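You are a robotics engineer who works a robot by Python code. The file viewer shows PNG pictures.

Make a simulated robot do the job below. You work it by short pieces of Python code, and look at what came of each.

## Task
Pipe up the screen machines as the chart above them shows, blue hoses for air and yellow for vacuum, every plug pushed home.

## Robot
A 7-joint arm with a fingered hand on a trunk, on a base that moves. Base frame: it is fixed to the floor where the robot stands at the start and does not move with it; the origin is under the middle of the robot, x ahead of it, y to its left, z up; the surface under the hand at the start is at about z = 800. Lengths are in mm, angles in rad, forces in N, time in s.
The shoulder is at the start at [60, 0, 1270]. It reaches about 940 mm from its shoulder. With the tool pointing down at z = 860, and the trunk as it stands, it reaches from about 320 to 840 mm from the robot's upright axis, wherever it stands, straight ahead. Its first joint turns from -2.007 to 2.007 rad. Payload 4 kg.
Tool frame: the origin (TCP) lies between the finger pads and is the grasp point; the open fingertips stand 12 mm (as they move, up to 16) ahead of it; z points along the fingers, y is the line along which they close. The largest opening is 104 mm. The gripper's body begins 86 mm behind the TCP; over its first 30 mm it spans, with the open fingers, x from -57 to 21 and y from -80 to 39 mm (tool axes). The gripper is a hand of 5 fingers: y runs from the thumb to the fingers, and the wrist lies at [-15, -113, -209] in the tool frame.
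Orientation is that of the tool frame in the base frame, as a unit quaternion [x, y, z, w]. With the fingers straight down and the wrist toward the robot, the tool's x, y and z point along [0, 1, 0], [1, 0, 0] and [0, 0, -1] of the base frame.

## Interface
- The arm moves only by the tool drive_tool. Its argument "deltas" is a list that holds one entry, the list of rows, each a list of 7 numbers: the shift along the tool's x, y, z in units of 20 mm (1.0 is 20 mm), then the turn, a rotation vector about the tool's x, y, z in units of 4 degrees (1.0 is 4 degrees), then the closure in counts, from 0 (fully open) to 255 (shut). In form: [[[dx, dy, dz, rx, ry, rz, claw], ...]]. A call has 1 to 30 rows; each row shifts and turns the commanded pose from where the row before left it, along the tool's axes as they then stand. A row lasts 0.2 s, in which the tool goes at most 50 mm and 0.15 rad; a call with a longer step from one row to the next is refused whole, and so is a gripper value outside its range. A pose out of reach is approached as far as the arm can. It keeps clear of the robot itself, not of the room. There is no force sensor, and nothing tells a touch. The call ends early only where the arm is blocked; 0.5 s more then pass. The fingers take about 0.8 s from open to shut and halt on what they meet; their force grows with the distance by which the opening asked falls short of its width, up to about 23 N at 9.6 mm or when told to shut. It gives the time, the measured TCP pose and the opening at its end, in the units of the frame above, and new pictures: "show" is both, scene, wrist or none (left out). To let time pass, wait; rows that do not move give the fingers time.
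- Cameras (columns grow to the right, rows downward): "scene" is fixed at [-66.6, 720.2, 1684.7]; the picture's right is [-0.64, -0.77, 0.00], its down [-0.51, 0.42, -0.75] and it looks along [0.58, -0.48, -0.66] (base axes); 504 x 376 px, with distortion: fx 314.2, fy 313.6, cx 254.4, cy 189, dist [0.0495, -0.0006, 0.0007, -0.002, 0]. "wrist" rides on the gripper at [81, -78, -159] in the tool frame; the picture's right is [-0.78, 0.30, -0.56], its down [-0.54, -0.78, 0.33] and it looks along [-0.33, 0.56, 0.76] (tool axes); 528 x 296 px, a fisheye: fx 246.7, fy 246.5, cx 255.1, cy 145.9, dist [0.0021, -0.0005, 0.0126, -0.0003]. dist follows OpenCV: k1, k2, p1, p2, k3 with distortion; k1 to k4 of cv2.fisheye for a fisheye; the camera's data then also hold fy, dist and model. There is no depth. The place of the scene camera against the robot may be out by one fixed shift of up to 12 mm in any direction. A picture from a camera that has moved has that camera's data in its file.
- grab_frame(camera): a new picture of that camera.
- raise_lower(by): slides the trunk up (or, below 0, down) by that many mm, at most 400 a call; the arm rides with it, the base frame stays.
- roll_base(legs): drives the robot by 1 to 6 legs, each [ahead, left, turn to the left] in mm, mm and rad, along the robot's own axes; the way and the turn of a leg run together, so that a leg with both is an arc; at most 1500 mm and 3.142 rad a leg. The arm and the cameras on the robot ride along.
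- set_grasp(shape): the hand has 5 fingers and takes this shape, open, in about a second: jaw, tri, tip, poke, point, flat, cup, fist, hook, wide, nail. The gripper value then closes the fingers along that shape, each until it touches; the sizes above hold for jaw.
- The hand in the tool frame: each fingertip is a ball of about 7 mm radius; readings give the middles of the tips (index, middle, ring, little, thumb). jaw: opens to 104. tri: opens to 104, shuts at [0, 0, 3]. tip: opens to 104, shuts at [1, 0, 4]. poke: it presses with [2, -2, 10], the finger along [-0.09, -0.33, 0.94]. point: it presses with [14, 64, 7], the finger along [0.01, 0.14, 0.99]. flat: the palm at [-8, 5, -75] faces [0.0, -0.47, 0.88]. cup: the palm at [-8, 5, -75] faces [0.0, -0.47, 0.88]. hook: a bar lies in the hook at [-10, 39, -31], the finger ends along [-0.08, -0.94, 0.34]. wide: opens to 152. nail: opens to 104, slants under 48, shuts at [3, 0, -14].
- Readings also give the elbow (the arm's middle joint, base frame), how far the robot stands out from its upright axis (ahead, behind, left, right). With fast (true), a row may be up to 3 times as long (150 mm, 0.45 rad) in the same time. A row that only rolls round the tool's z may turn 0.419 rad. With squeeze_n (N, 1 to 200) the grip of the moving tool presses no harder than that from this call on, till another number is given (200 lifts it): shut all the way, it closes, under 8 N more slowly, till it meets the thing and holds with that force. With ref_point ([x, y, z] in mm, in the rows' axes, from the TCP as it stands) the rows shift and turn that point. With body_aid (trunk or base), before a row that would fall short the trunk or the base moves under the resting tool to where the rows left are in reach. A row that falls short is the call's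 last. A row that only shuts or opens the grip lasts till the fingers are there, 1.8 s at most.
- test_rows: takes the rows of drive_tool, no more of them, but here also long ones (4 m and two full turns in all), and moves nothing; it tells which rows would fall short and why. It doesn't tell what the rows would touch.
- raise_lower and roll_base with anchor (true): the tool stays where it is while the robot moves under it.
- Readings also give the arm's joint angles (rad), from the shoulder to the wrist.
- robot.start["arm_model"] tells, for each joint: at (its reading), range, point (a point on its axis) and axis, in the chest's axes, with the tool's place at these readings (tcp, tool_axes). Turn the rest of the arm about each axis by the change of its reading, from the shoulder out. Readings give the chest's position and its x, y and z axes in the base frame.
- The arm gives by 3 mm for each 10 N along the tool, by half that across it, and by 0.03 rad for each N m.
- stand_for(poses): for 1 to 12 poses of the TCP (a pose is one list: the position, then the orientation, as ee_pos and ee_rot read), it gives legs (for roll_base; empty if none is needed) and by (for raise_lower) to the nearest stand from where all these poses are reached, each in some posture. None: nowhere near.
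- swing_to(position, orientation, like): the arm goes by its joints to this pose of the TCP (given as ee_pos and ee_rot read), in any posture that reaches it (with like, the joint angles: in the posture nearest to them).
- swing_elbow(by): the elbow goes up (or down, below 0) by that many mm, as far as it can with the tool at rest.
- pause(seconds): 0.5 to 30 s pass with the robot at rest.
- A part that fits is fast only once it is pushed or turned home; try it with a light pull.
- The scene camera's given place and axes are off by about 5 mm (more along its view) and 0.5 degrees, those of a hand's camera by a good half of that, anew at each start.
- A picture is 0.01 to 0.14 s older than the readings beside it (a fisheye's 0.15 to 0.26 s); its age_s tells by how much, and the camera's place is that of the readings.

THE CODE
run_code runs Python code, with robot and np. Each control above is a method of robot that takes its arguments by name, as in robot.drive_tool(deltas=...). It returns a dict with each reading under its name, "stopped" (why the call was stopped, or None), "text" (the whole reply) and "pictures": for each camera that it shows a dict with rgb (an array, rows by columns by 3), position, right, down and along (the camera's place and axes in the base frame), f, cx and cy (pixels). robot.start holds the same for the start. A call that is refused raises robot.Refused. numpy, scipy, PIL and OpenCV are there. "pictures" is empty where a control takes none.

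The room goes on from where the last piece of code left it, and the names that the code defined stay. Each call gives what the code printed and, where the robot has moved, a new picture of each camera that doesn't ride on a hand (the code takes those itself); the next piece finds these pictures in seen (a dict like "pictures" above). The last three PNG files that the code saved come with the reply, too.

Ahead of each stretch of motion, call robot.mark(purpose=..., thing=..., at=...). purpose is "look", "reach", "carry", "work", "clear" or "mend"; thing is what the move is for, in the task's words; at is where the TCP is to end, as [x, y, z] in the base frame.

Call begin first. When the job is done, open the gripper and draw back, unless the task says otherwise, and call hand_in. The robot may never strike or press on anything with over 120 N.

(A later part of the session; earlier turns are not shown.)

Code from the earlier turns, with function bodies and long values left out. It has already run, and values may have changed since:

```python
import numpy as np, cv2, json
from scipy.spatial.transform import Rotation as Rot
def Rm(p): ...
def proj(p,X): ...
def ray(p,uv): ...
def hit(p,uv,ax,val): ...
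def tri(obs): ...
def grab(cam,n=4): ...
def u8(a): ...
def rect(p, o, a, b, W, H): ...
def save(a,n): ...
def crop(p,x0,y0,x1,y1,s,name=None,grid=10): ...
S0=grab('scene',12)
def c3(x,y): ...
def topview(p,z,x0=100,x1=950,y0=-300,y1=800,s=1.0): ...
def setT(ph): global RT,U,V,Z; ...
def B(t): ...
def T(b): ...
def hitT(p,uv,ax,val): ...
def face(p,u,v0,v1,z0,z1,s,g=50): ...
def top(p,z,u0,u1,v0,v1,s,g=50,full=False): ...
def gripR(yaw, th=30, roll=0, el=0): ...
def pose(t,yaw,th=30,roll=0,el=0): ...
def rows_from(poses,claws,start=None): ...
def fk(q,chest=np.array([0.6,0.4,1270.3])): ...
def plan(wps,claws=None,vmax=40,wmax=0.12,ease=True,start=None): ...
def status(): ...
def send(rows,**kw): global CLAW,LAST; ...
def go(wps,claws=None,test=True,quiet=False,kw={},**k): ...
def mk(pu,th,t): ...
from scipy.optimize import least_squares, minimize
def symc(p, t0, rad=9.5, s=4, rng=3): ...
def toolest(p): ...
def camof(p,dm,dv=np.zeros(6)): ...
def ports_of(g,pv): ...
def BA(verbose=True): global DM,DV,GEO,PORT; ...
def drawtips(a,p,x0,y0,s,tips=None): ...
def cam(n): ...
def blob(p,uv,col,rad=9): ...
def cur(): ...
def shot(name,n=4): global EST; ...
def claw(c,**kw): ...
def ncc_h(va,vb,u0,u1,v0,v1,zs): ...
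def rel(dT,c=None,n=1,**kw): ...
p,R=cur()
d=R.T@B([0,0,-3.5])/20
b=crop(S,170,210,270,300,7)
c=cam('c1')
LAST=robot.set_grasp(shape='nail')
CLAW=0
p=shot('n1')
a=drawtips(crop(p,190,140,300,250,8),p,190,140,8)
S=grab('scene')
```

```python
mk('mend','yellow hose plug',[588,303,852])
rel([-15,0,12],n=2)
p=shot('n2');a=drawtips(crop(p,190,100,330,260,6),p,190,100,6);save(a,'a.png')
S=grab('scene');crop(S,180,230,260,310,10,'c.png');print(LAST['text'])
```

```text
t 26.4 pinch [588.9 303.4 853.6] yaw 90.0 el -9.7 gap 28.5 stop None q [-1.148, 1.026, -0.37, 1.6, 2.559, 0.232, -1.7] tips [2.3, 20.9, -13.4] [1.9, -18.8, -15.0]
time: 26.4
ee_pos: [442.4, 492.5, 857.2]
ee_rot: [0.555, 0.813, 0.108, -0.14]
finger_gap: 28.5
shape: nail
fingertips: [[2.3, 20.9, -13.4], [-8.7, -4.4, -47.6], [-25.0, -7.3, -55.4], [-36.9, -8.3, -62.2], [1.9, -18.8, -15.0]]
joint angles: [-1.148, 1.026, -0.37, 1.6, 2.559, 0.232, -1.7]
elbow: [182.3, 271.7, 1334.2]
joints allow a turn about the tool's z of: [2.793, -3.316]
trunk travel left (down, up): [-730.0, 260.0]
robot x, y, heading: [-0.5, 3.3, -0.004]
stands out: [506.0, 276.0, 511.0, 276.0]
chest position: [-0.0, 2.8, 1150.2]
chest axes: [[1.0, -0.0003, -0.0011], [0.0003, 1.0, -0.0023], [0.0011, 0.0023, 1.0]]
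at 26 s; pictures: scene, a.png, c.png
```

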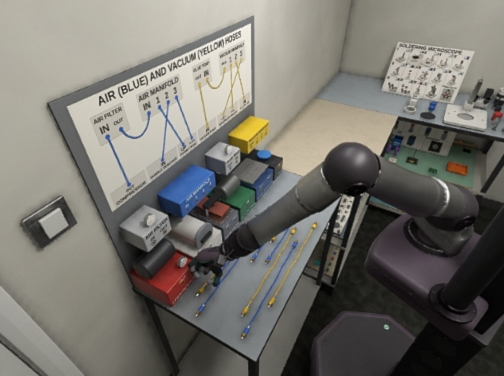

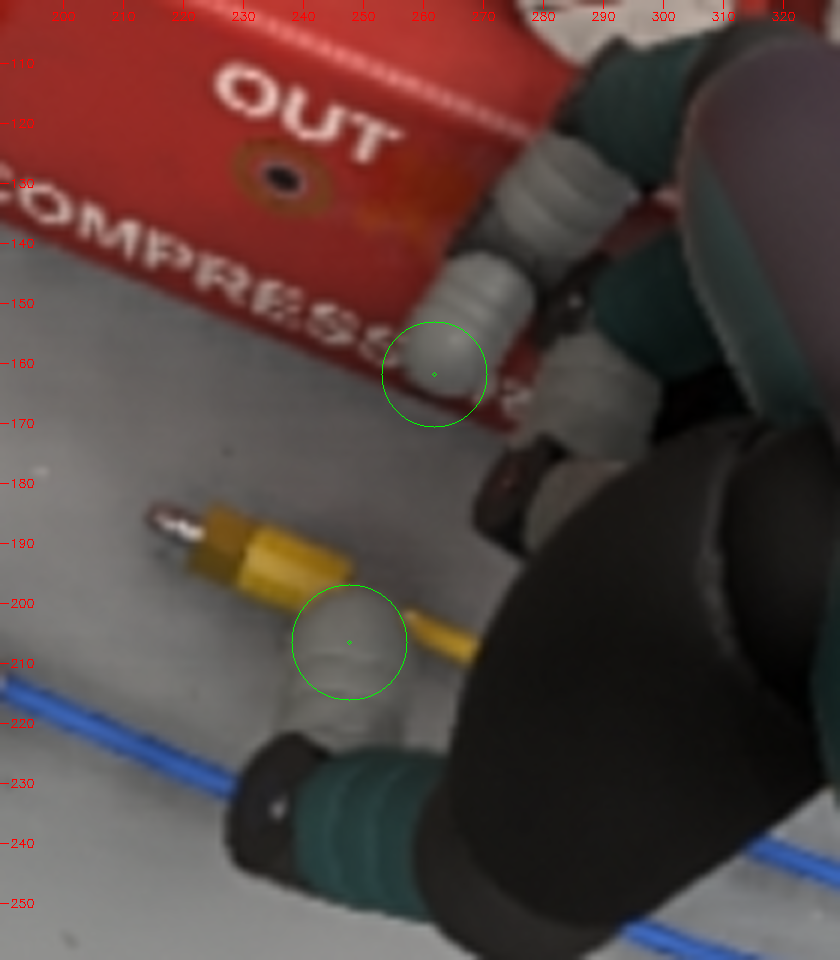

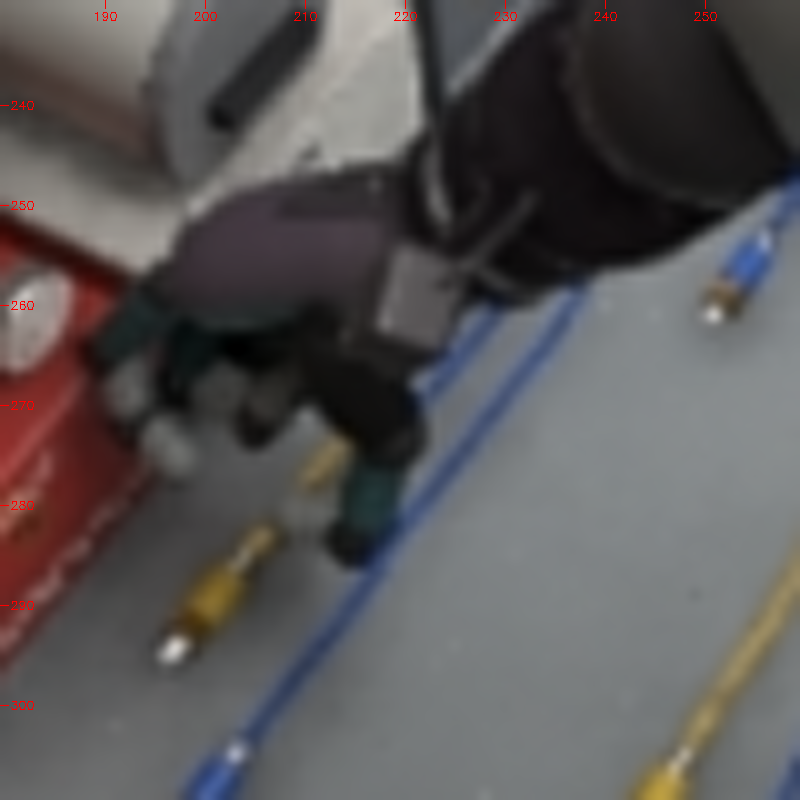

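```python
# calibrate the scene camera on the ports and plugs
def adj(p,d):
    q=dict(p);q['position']=p['position']+d[:3];Rc=Rot.from_rotvec(d[3:]).as_matrix()@Rm(p);q['right'],q['down'],q['along']=Rc.T;return q
SP=[]
for k,uv in dict(FIN=(143.2,242.0),FOUT=(154.6,231.0),MIN=(187.2,209.6),M1=(196.2,200.8),M2=(203.4,193.6),M3=(210.2,186.6),TOUT=(229.6,167.0),TIN=(236.4,160.2),COMP=(182.3,281.2),BUB=(210.4,247.2),UP=(227.4,227.6),PUMP=(247.4,203.4)).items():
    t0=hitT(S0,uv,0,T(PORT[k])[0]);t,q=symc(S0,t0,rng=1);uv2=proj(S0,B(t));SP.append((PORT[k],uv2 if np.abs(uv2-uv).max()<1 else np.array(uv)))
def blobc(p,t,z,col):
    # centroid of the coloured body near table point t
    s=3;a=top(p,z,t[0]-12,t[0]+12,t[1]-16,t[1]+16,s,g=0).astype(float)
    w=(a[...,2]-a[...,0]) if col=='b' else (a[...,0]+a[...,1])/2-a[...,2]
    w=np.clip(w-0.6*w.max(),0,None);jj,ii=np.mgrid[:a.shape[0],:a.shape[1]]
    return np.array([t[0]+12-(w*jj).sum()/w.sum()/s,t[1]+16-(w*ii).sum()/w.sum()/s,z])
for (ts,tw,vn,col) in [((569,358),(566,357),'l4','b'),((610,305),(605,303),'l4','y'),((522,115),(520,117),'l3','b'),((476,95),(474,99),'l3','b'),((546,5),(543,7),'l2','y'),((522,-235),(520,-229),'l1','b'),((476,-252),(474,-247),'l1','b'),((507,-343),(506,-337),'l1','y'),((420,348),(417,348),'l3','b'),((451,297),(448,298),'l3','y')]:
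    a=blobc(S0,ts,792,col);b=blobc(cam(vn),tw,807,col);SP.append((B(b),proj(S0,B(a))));print(a.round(1),b.round(1))
o=least_squares(lambda d:np.r_[np.concatenate([(proj(adj(S0,d),X)-uv)/0.4 for X,uv in SP]),d[:3]/10,d[3:]/0.01],np.zeros(6),x_scale=[1,1,1,.002,.002,.002],loss='soft_l1')
DS=o.x;print(DS,np.round(o.fun[:-6]*0.4,1))
def scene(n=4): return adj(grab('scene',n),DS)
S=adj(S,DS);c=cam('n2');tp,tR=c['tool2']
for k,(a,b) in {'midDIP':((205.3,272),(275,184)),'thumbIP':((214.5,283.5),(236,234)),'idxDIP':((193,272),(271,140)),'idxPIP':((190,264),(292,117)),'idxtip':((197,275.5),(262,159)),'thumbtip':((209.5,281),(247.5,206))}.items():
    X,e=tri([(S,a),(c,b)]);print(k,(tR.T@(X-tp)).round(1),e)
crop(S,180,250,230,295,18,'a.png',grid=5)
```

```text
[568.7 358.2 792. ] [566.3 357.  807. ]
[608.5 306.1 792. ] [605.9 304.  807. ]
[522.3 114.4 792. ] [520.1 116.3 807. ]
[476.2  96.1 792. ] [474.2  98.7 807. ]
[546.1   5.6 792. ] [543.8   8.7 807. ]
[ 523.3 -232.7  792. ] [ 520.5 -228.2  807. ]
[ 476.4 -251.   792. ] [ 474.1 -245.8  807. ]
[ 509.1 -344.2  792. ] [ 506.  -338.7  807. ]
[417.9 348.4 792. ] [416.9 349.5 807. ]
[451.2 298.5 792. ] [449.6 296.9 807. ]
[-3.43491700e+00 -7.01292780e+00  2.40120540e-01  3.07310501e-03
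 -8.94807699e-03 -1.83175073e-03] [10.1 -0.1  9.8  0.1  0.  -0.5 -0.1 -0.3 -0.1 -0.4 -0.3 -0.3 -0.2 -0.
  0.2  1.5  0.6  0.6  0.1  2.  -0.2 -0.4  0.2  0.5 -0.3  0.2 -0.  -0.2
 -0.2  0.1 -0.1  0.1 -0.3  0.   0.  -0.2 -0.  -0.2  0.1 -0.2 -0.4  0.7
  0.1 -0.3]
midDIP [ -7.3   2.9 -26.4] [array([0.1, 0.1]), array([ 0.3, -0.5])]
thumbIP [  3.1 -39.9 -13.8] [array([0.2, 0. ]), array([-0.1, -1.1])]
idxDIP [  3.4  40.1 -16.1] [array([-0.2, -0.5]), array([-1.5,  1.3])]
idxPIP [  4.7  52.8 -39.8] [array([-0.1, -0.5]), array([-1.5,  0.7])]
idxtip [ 0.5 26.1 -7.4] [array([-0.2, -0.3]), array([-0.7,  0.9])]
thumbtip [ -1.1 -17.4  -8.9] [array([-0.4, -0.2]), array([-0.3,  1.8])]
at 26 s; pictures: a.png
```

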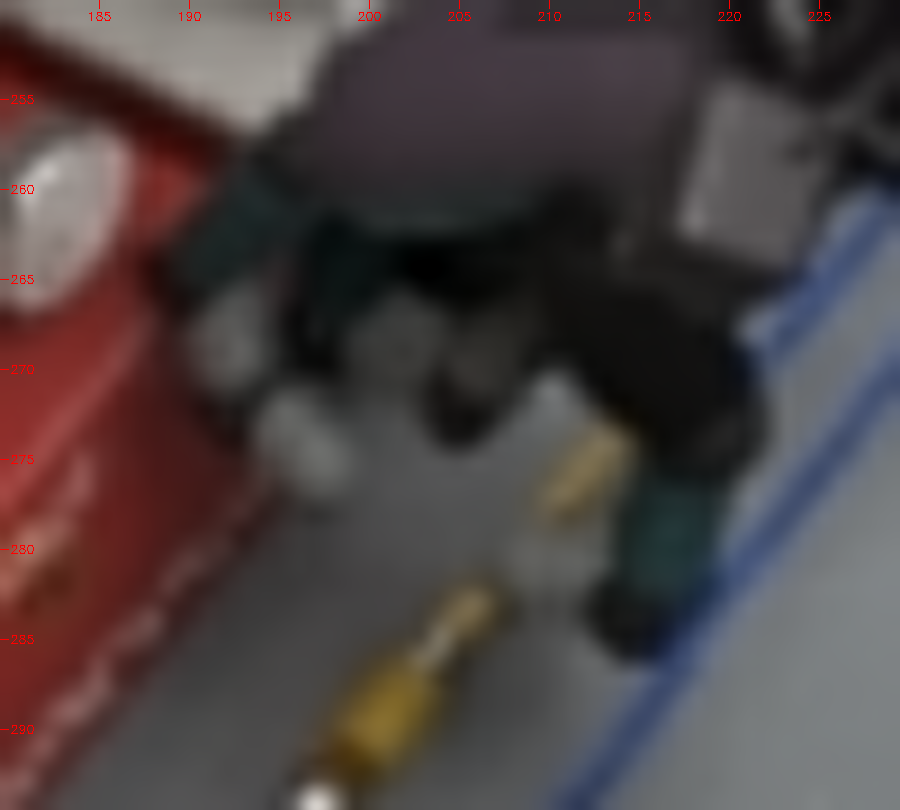

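```python
P0=np.array([2.5,0.5,-14.0]);TH=20
def status():
    p,R=cur();a=T(R@np.array([np.cos(np.radians(TH)),0,np.sin(np.radians(TH))]))
    print('t',LAST['time'],'pinch',T(p+R@P0).round(1),'yaw %.1f el %.1f'%(np.degrees(np.arctan2(a[1],a[0])),np.degrees(np.arcsin(a[2]))),'gap',LAST['finger_gap'],'stop',LAST['stopped'],'q',LAST['joint angles'],'tips',LAST['fingertips'][0],LAST['fingertips'][4])
def pose(t,yaw,th=None,roll=0,el=0):
    R=gripR(yaw,TH if th is None else th,roll,el);return B(t)-R@P0,R
status()
mk('reach','blue hose plug',[566,356,808])
go([pose([568,350,845],90),pose([566,356,825],90)],[206,208],vmax=20)
p=shot('n3');a=drawtips(crop(p,190,140,300,250,8),p,190,140,8);save(a,'a.png')
save(top(p,806,520,620,300,400,9,g=10),'b.png')
```

```text
t 26.4 pinch [589.8 298.8 871. ] yaw 90.1 el 0.4 gap 28.5 stop None q [-1.148, 1.026, -0.37, 1.6, 2.559, 0.232, -1.7] tips [2.3, 20.9, -13.4] [1.9, -18.8, -15.0]
t 28.1 pinch [566.3 356.4 824.8] yaw 90.2 el -0.1 gap 18.5 stop None q [-1.361, 1.196, -0.513, 1.501, 2.501, 0.225, -1.395] tips [3.9, 17.0, -12.8] [3.4, -18.5, -14.5]
   rows 6 err [ 0.3  0.4 -0.2] [-0.14 -0.07  0.19]
at 28 s; pictures: scene, a.png, b.png
```

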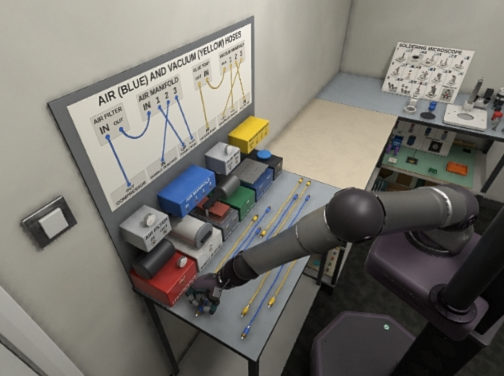

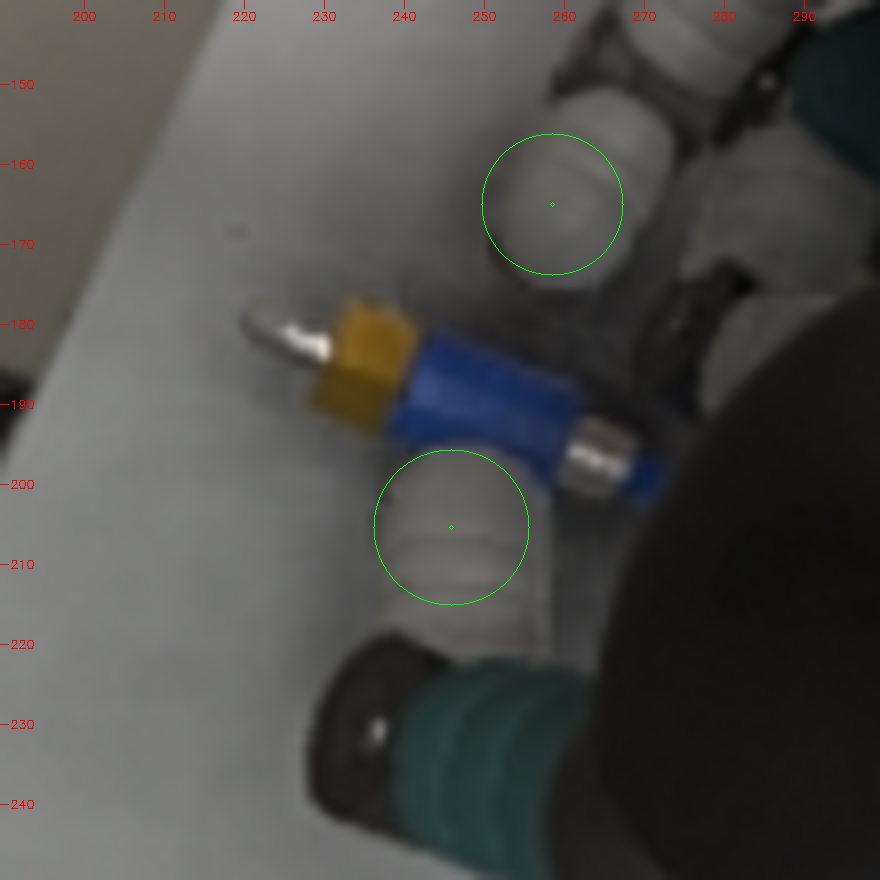

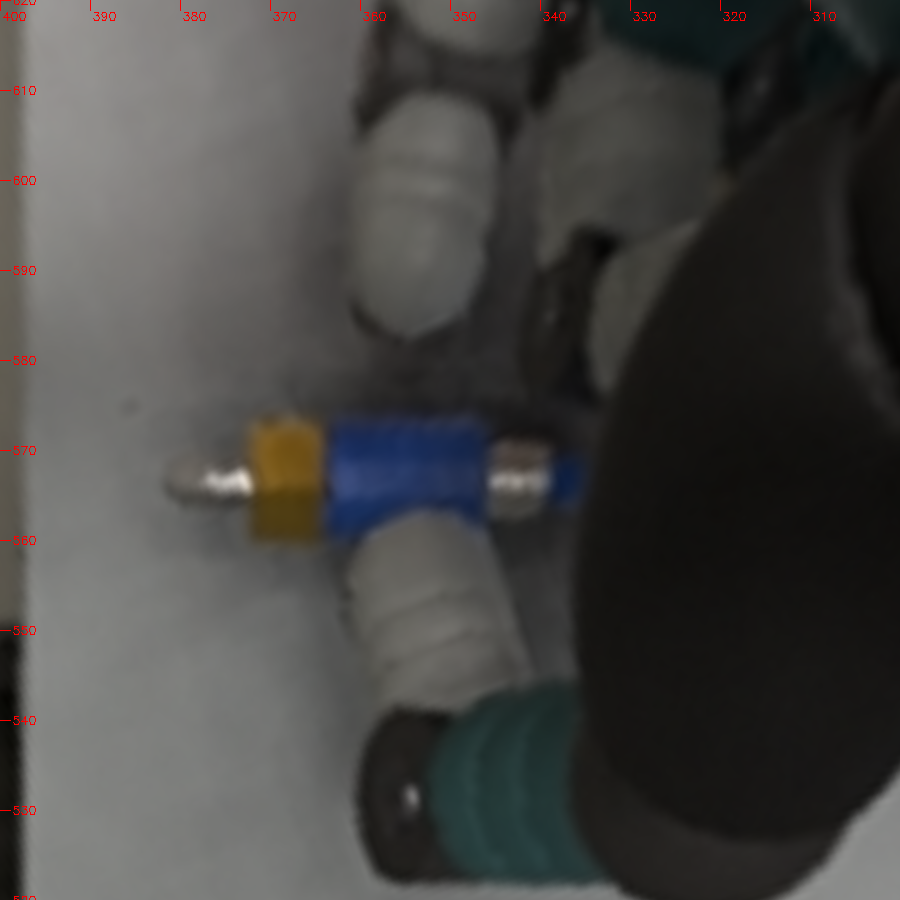

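```python
go([pose([566.5,355.5,807.5],90)],[203],vmax=10)
p=shot('n4');a=drawtips(crop(p,200,145,300,235,7),p,200,145,7);status()
claw(255,squeeze_n=5)
p=shot('n5');b=drawtips(crop(p,200,145,300,235,7),p,200,145,7)
save(np.hstack([a,b]),'a.png');status()
```

```text
t 29.3 pinch [566.2 356.  807.9] yaw 89.6 el -0.0 gap 20.3 stop None q [-1.375, 1.248, -0.534, 1.477, 2.532, 0.237, -1.379] tips [3.0, 17.4, -12.8] [3.4, -18.5, -14.5]
   rows 4 err [-0.3  0.5  0.4] [-0.04  0.1  -0.36]
t 29.3 pinch [566.2 356.2 808.1] yaw 89.7 el -0.1 gap 20.3 stop None q [-1.375, 1.248, -0.534, 1.477, 2.532, 0.237, -1.379] tips [3.0, 17.4, -12.8] [3.4, -18.5, -14.5]
t 30.2 pinch [566.1 356.1 807.9] yaw 89.6 el -0.1 gap 8.1 stop None q [-1.377, 1.248, -0.534, 1.475, 2.532, 0.236, -1.379] tips [4.2, 10.4, -12.3] [3.2, -15.4, -15.6]
t 30.2 pinch [566.2 356.3 808.1] yaw 89.7 el -0.1 gap 8.1 stop None q [-1.377, 1.248, -0.534, 1.475, 2.532, 0.236, -1.379] tips [4.2, 10.4, -12.3] [3.2, -15.4, -15.6]
at 30 s; pictures: scene, a.png
```

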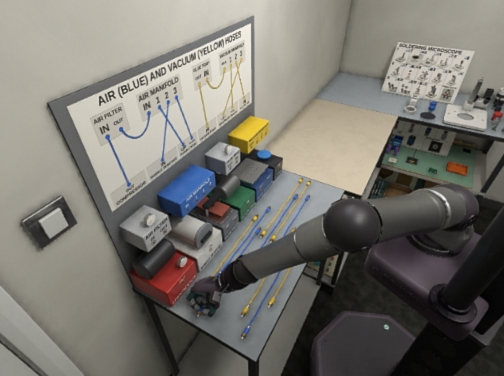

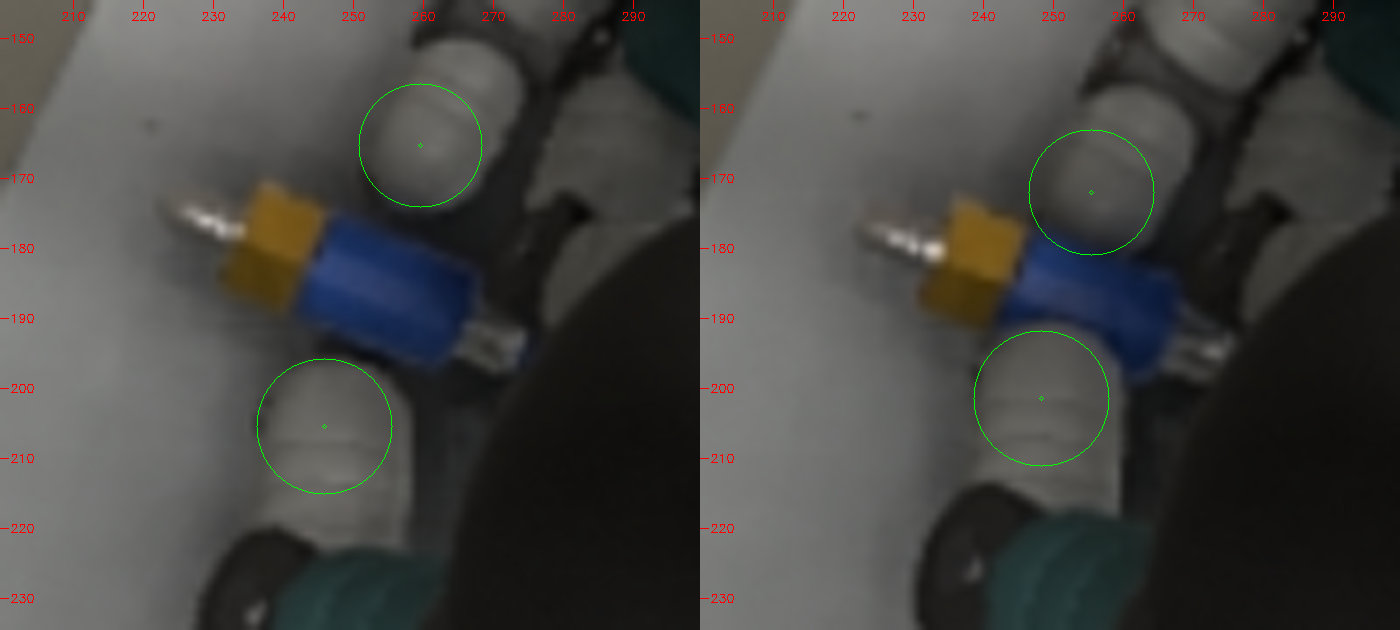

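```python
mk('carry','blue hose',[566,350,850])
rel([0,-2,40],n=5)
p=shot('n6');b=drawtips(crop(p,200,145,300,235,7),p,200,145,7)
S=scene();a=crop(S,180,260,250,323,10)
save(np.hstack([a,b]),'a.png');status()
```

```text
t 31.8 pinch [564.6 353.  848.4] yaw 89.6 el -0.1 gap 6.3 stop None q [-1.353, 1.131, -0.499, 1.534, 2.443, 0.197, -1.368] tips [3.0, 9.3, -12.7] [1.9, -13.3, -15.3]
t 31.8 pinch [565.1 353.4 847.5] yaw 89.6 el -0.1 gap 6.3 stop None q [-1.353, 1.131, -0.499, 1.534, 2.443, 0.197, -1.368] tips [3.0, 9.3, -12.7] [1.9, -13.3, -15.3]
at 32 s; pictures: scene, a.png
```

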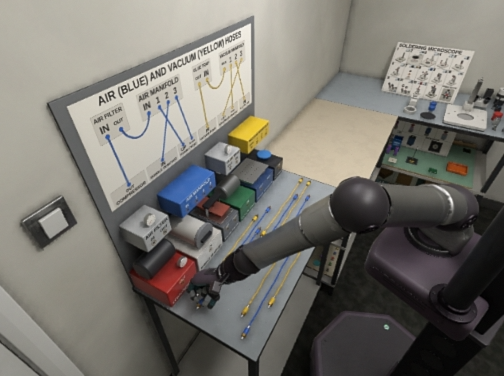

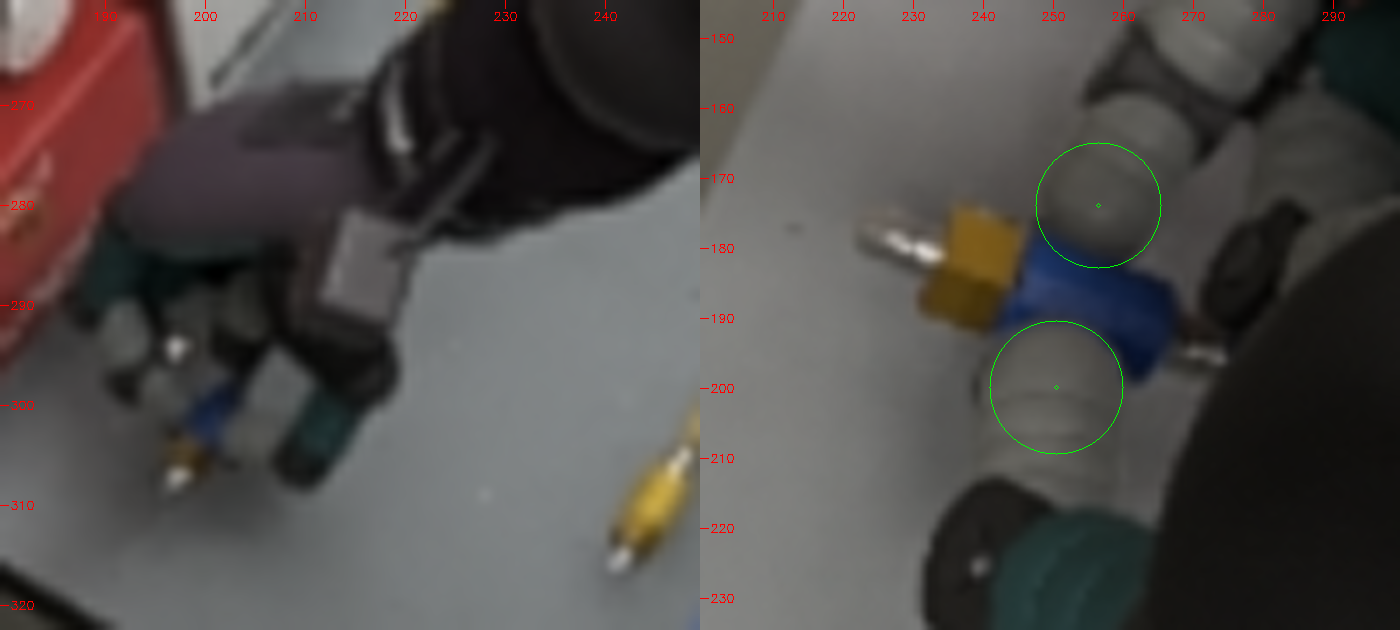

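```python
def pic(name,sc=None):
    p=shot(name);b=drawtips(crop(p,200,145,300,235,7),p,200,145,7);return p,b
mk('carry','blue hose',[545,335,930])
go([pose([545,335,930],90)],[255],vmax=25,kw=dict(squeeze_n=12))
p,b=pic('n7')
S=scene();uv=proj(S,cur()[0]).astype(int);a=crop(S,uv[0]-35,uv[1]-30,uv[0]+35,uv[1]+33,10)
save(np.hstack([a,b]),'a.png')
```

```text
t 33.4 pinch [548.8 334.8 929.8] yaw 90.1 el -0.0 gap 5.6 stop None q [-1.29, 0.864, -0.405, 1.686, 2.262, 0.108, -1.354] tips [3.5, 9.0, -12.9] [1.9, -13.3, -15.3]
   rows 5 err [ 3.8 -0.2 -0.2] [-0.03  0.01  0.14]
at 34 s; pictures: scene, a.png
```

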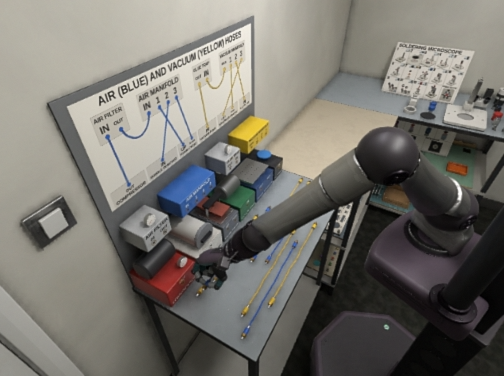

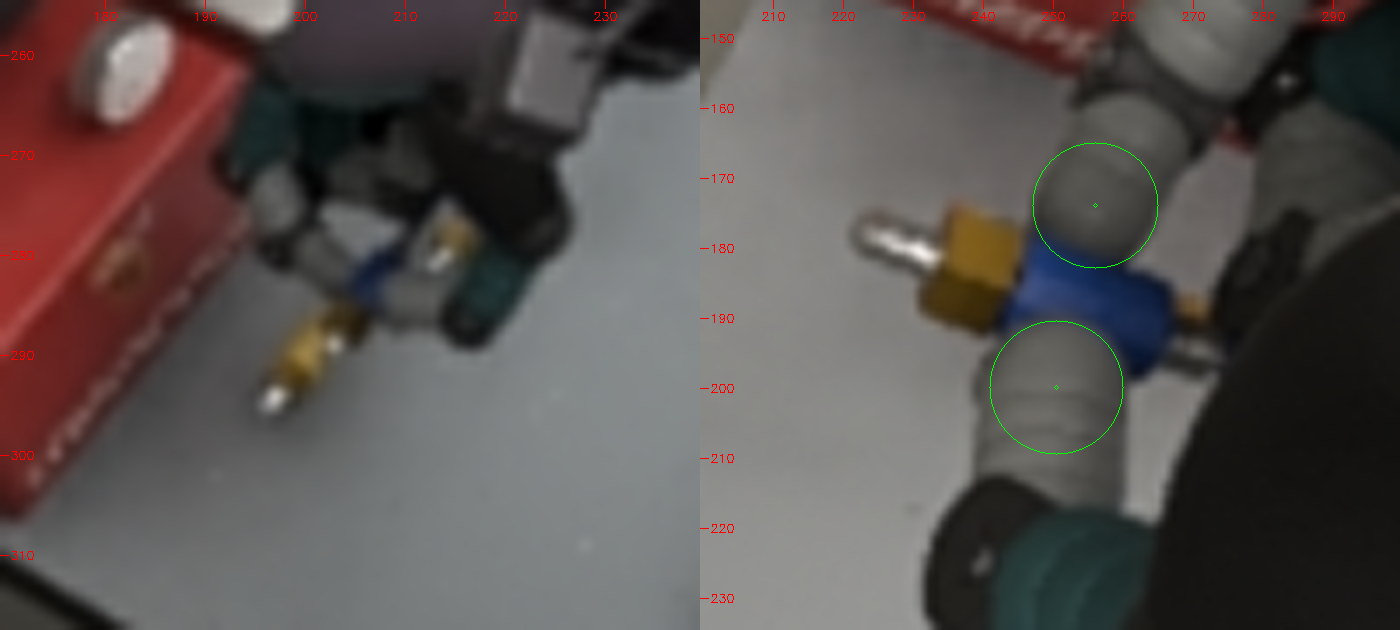

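```python
mk('carry','blue hose',[520,290,1170])
go([pose([535,315,1050],70),pose([520,290,1170],50)],vmax=35)
p,b=pic('n8')
S=scene();save(np.hstack([crop(S,170,150,310,360,3),b]),'a.png');crop(p,0,0,528,296,3,'b.png',grid=20)
```

```text
t 36.0 pinch [ 518.5  291.4 1170.5] yaw 50.2 el -0.1 gap 4.5 stop None q [-1.401, 0.384, -0.328, 1.573, 2.513, -0.894, -1.25] tips [3.5, 9.0, -12.9] [3.0, -13.3, -14.7]
   rows 9 err [-1.5  1.4  0.5] [0.07 0.16 0.22]
at 39 s; pictures: scene, a.png, b.png
```

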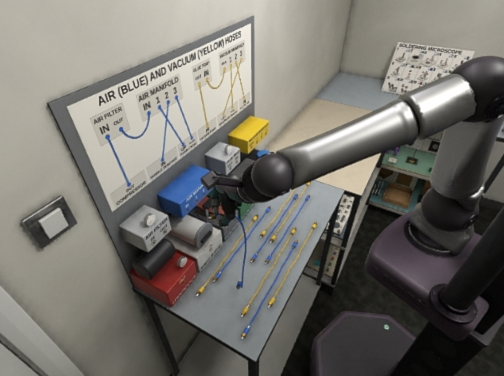

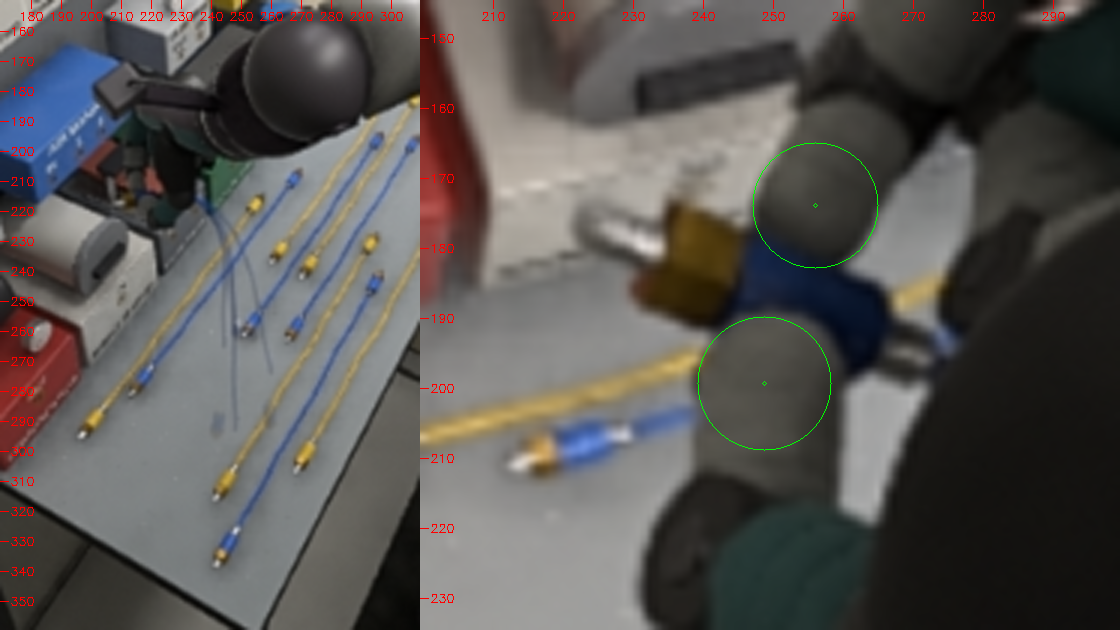

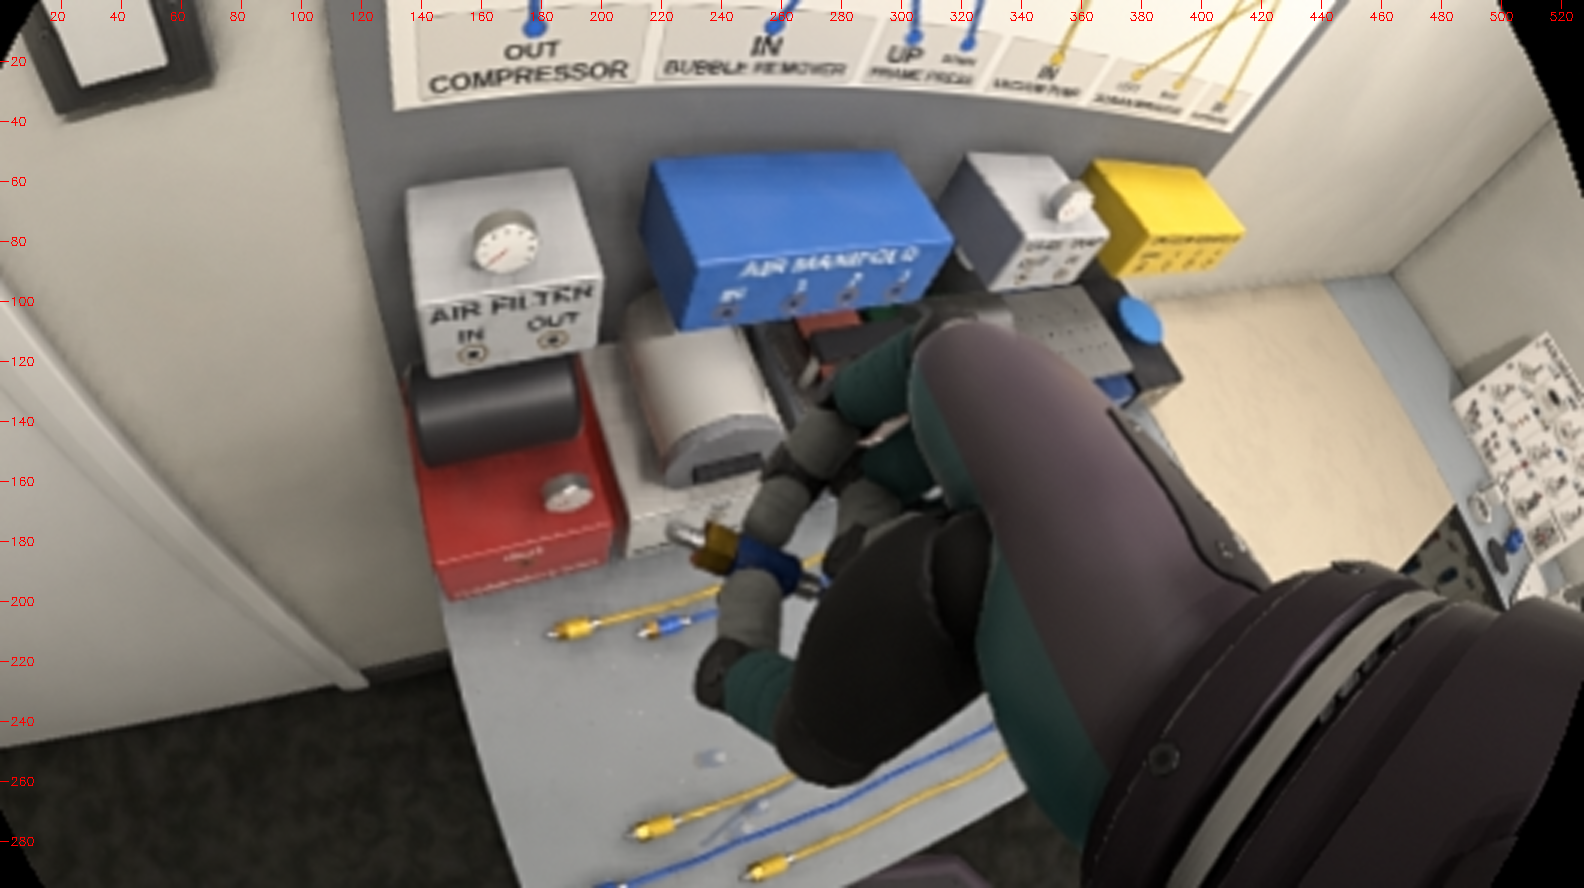

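```python
fr=[]
for i in range(8):
    g=robot.grab_frame(camera='scene');q=adj(g['pictures']['scene'],DS);fr.append(crop(q,205,185,295,320,4,grid=20));print(g['taken'],end=' ')
save(np.vstack([np.hstack(fr[:4]),np.hstack(fr[4:])]),'a.png')
print(proj(q,B([[485,250,800],[485,250,850],[485,250,900],[485,250,1100]])).round(0))
```

```text
[[243. 293.]
 [243. 284.]
 [242. 274.]
 [239. 227.]]
at 44 s; pictures: a.png
```

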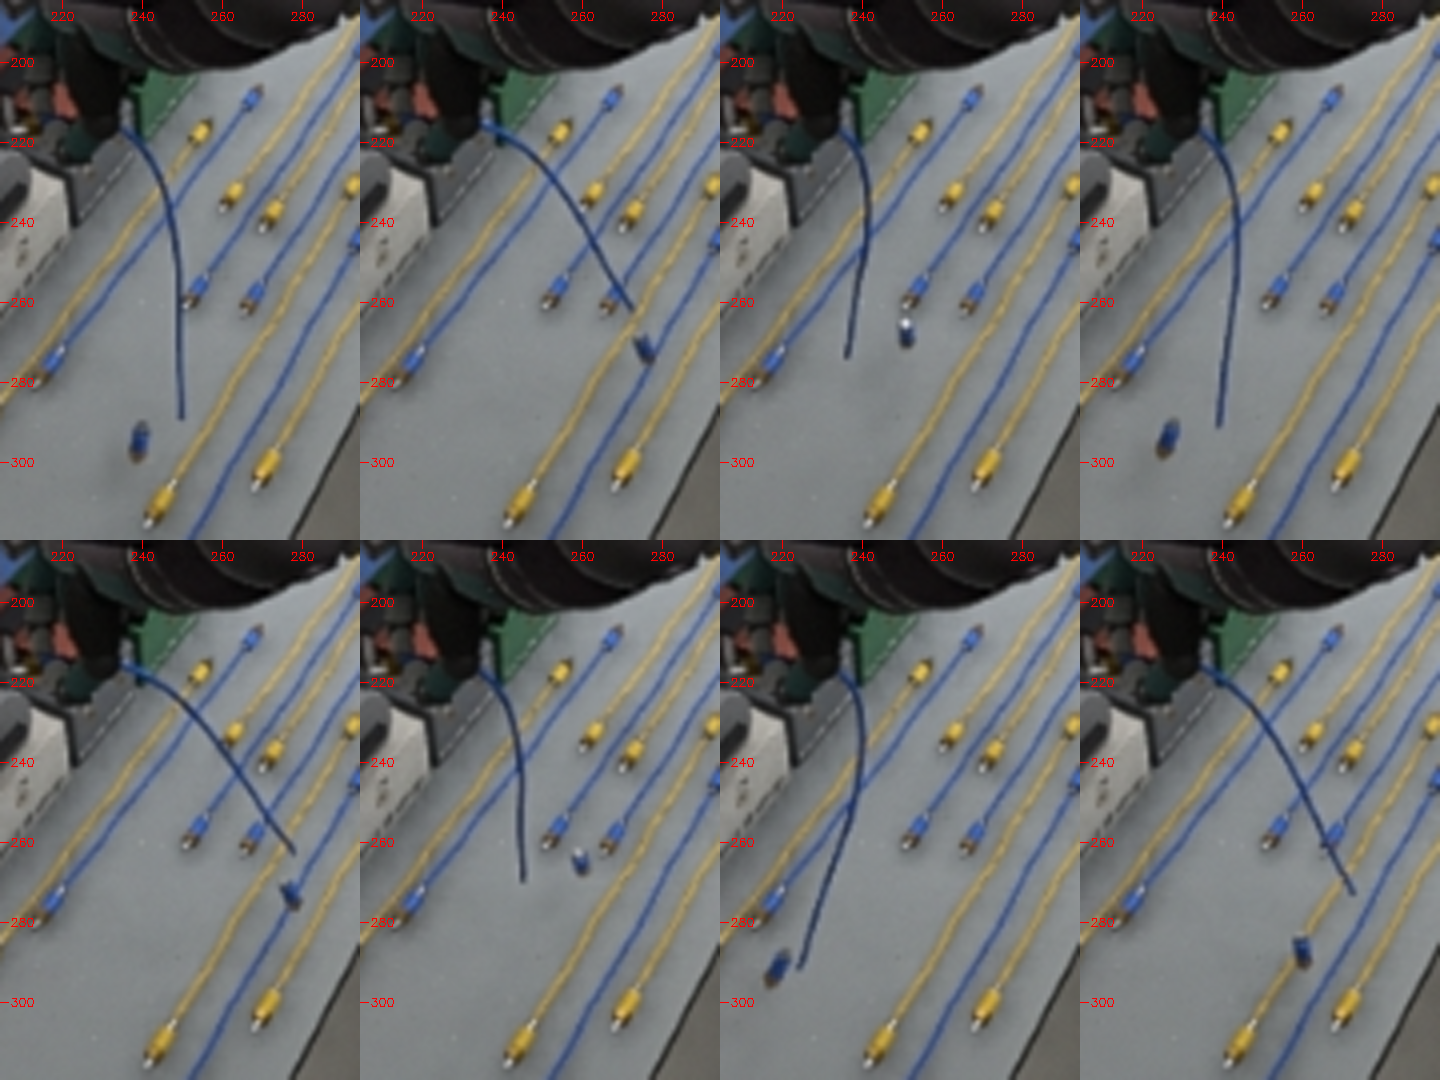

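```python
mk('carry','blue hose',[570,335,1085])
go([pose([560,335,1150],42),pose([572,335,1085],35)],vmax=18)
p,b=pic('n9')
S=scene(1);save(np.hstack([crop(S,170,150,310,360,3),b]),'a.png');crop(p,0,0,528,296,3,'b.png',grid=20)
```

```text
t 47.0 pinch [ 571.3  334.4 1084.5] yaw 34.9 el 0.4 gap 5.1 stop None q [-1.337, 0.744, -0.265, 1.278, 2.524, -1.031, -0.97] tips [4.2, 7.7, -13.1] [4.4, -13.6, -15.0]
   rows 9 err [-0.6 -0.5 -0.5] [ 0.24 -0.38 -0.13]
at 47 s; pictures: scene, a.png, b.png
```

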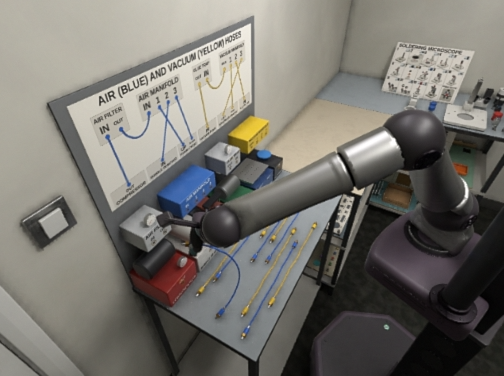

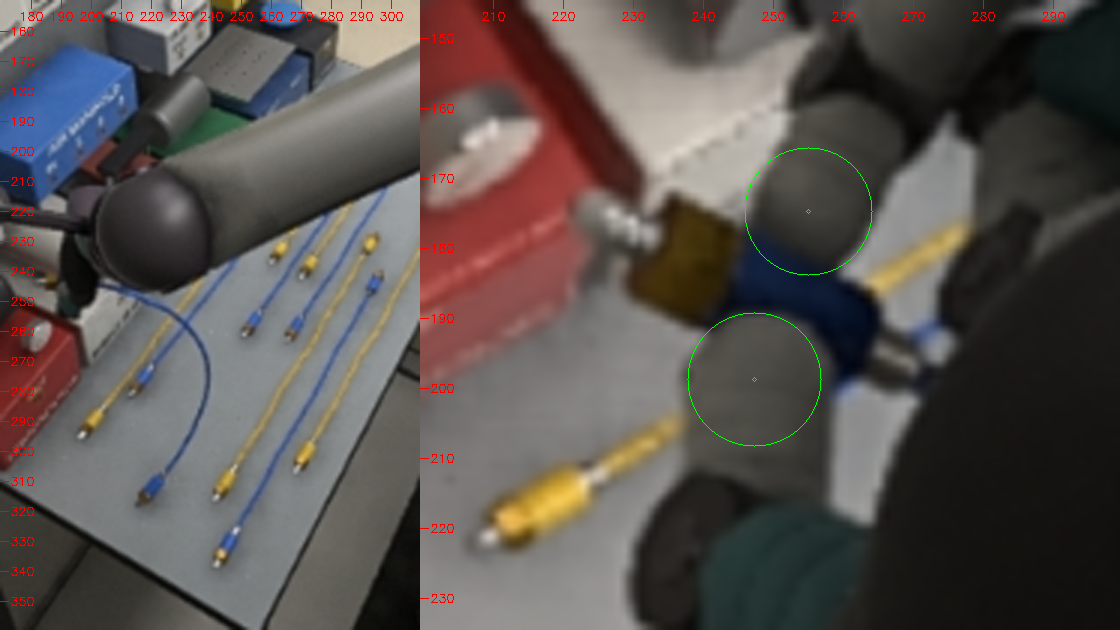

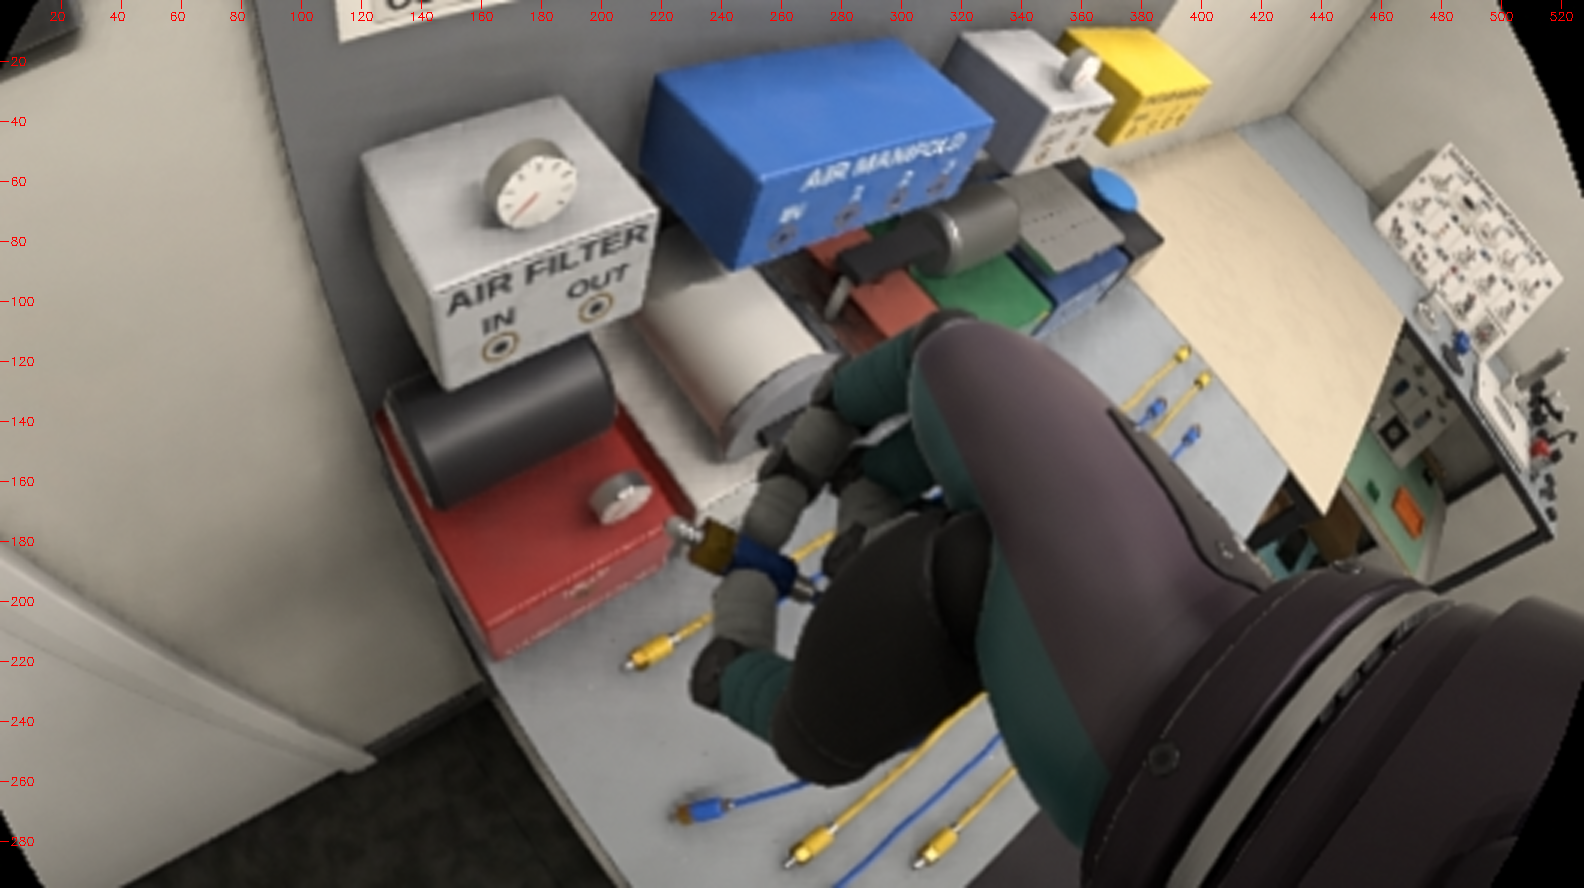

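```python
mk('carry','blue hose plug to frame press DOWN',[580,38,852])
go([pose([565,200,1000],15),pose([570,80,900],3),pose([580,38,852],0)],vmax=32)
p,b=pic('i1')
S=scene(1);save(np.hstack([crop(S,170,150,310,360,3),b]),'a.png');crop(p,0,0,528,296,3,'b.png',grid=20)
```

```text
t 50.3 pinch [580.2  36.8 853.5] yaw -0.2 el -0.1 gap 5.1 stop None q [-1.012, 1.056, -0.377, 1.609, 2.452, -0.648, -0.414] tips [4.2, 7.7, -13.1] [4.4, -13.6, -15.0]
   rows 14 err [ 0.2 -1.2  1.5] [ 0.11  0.08 -0.25]
at 52 s; pictures: scene, a.png, b.png
```

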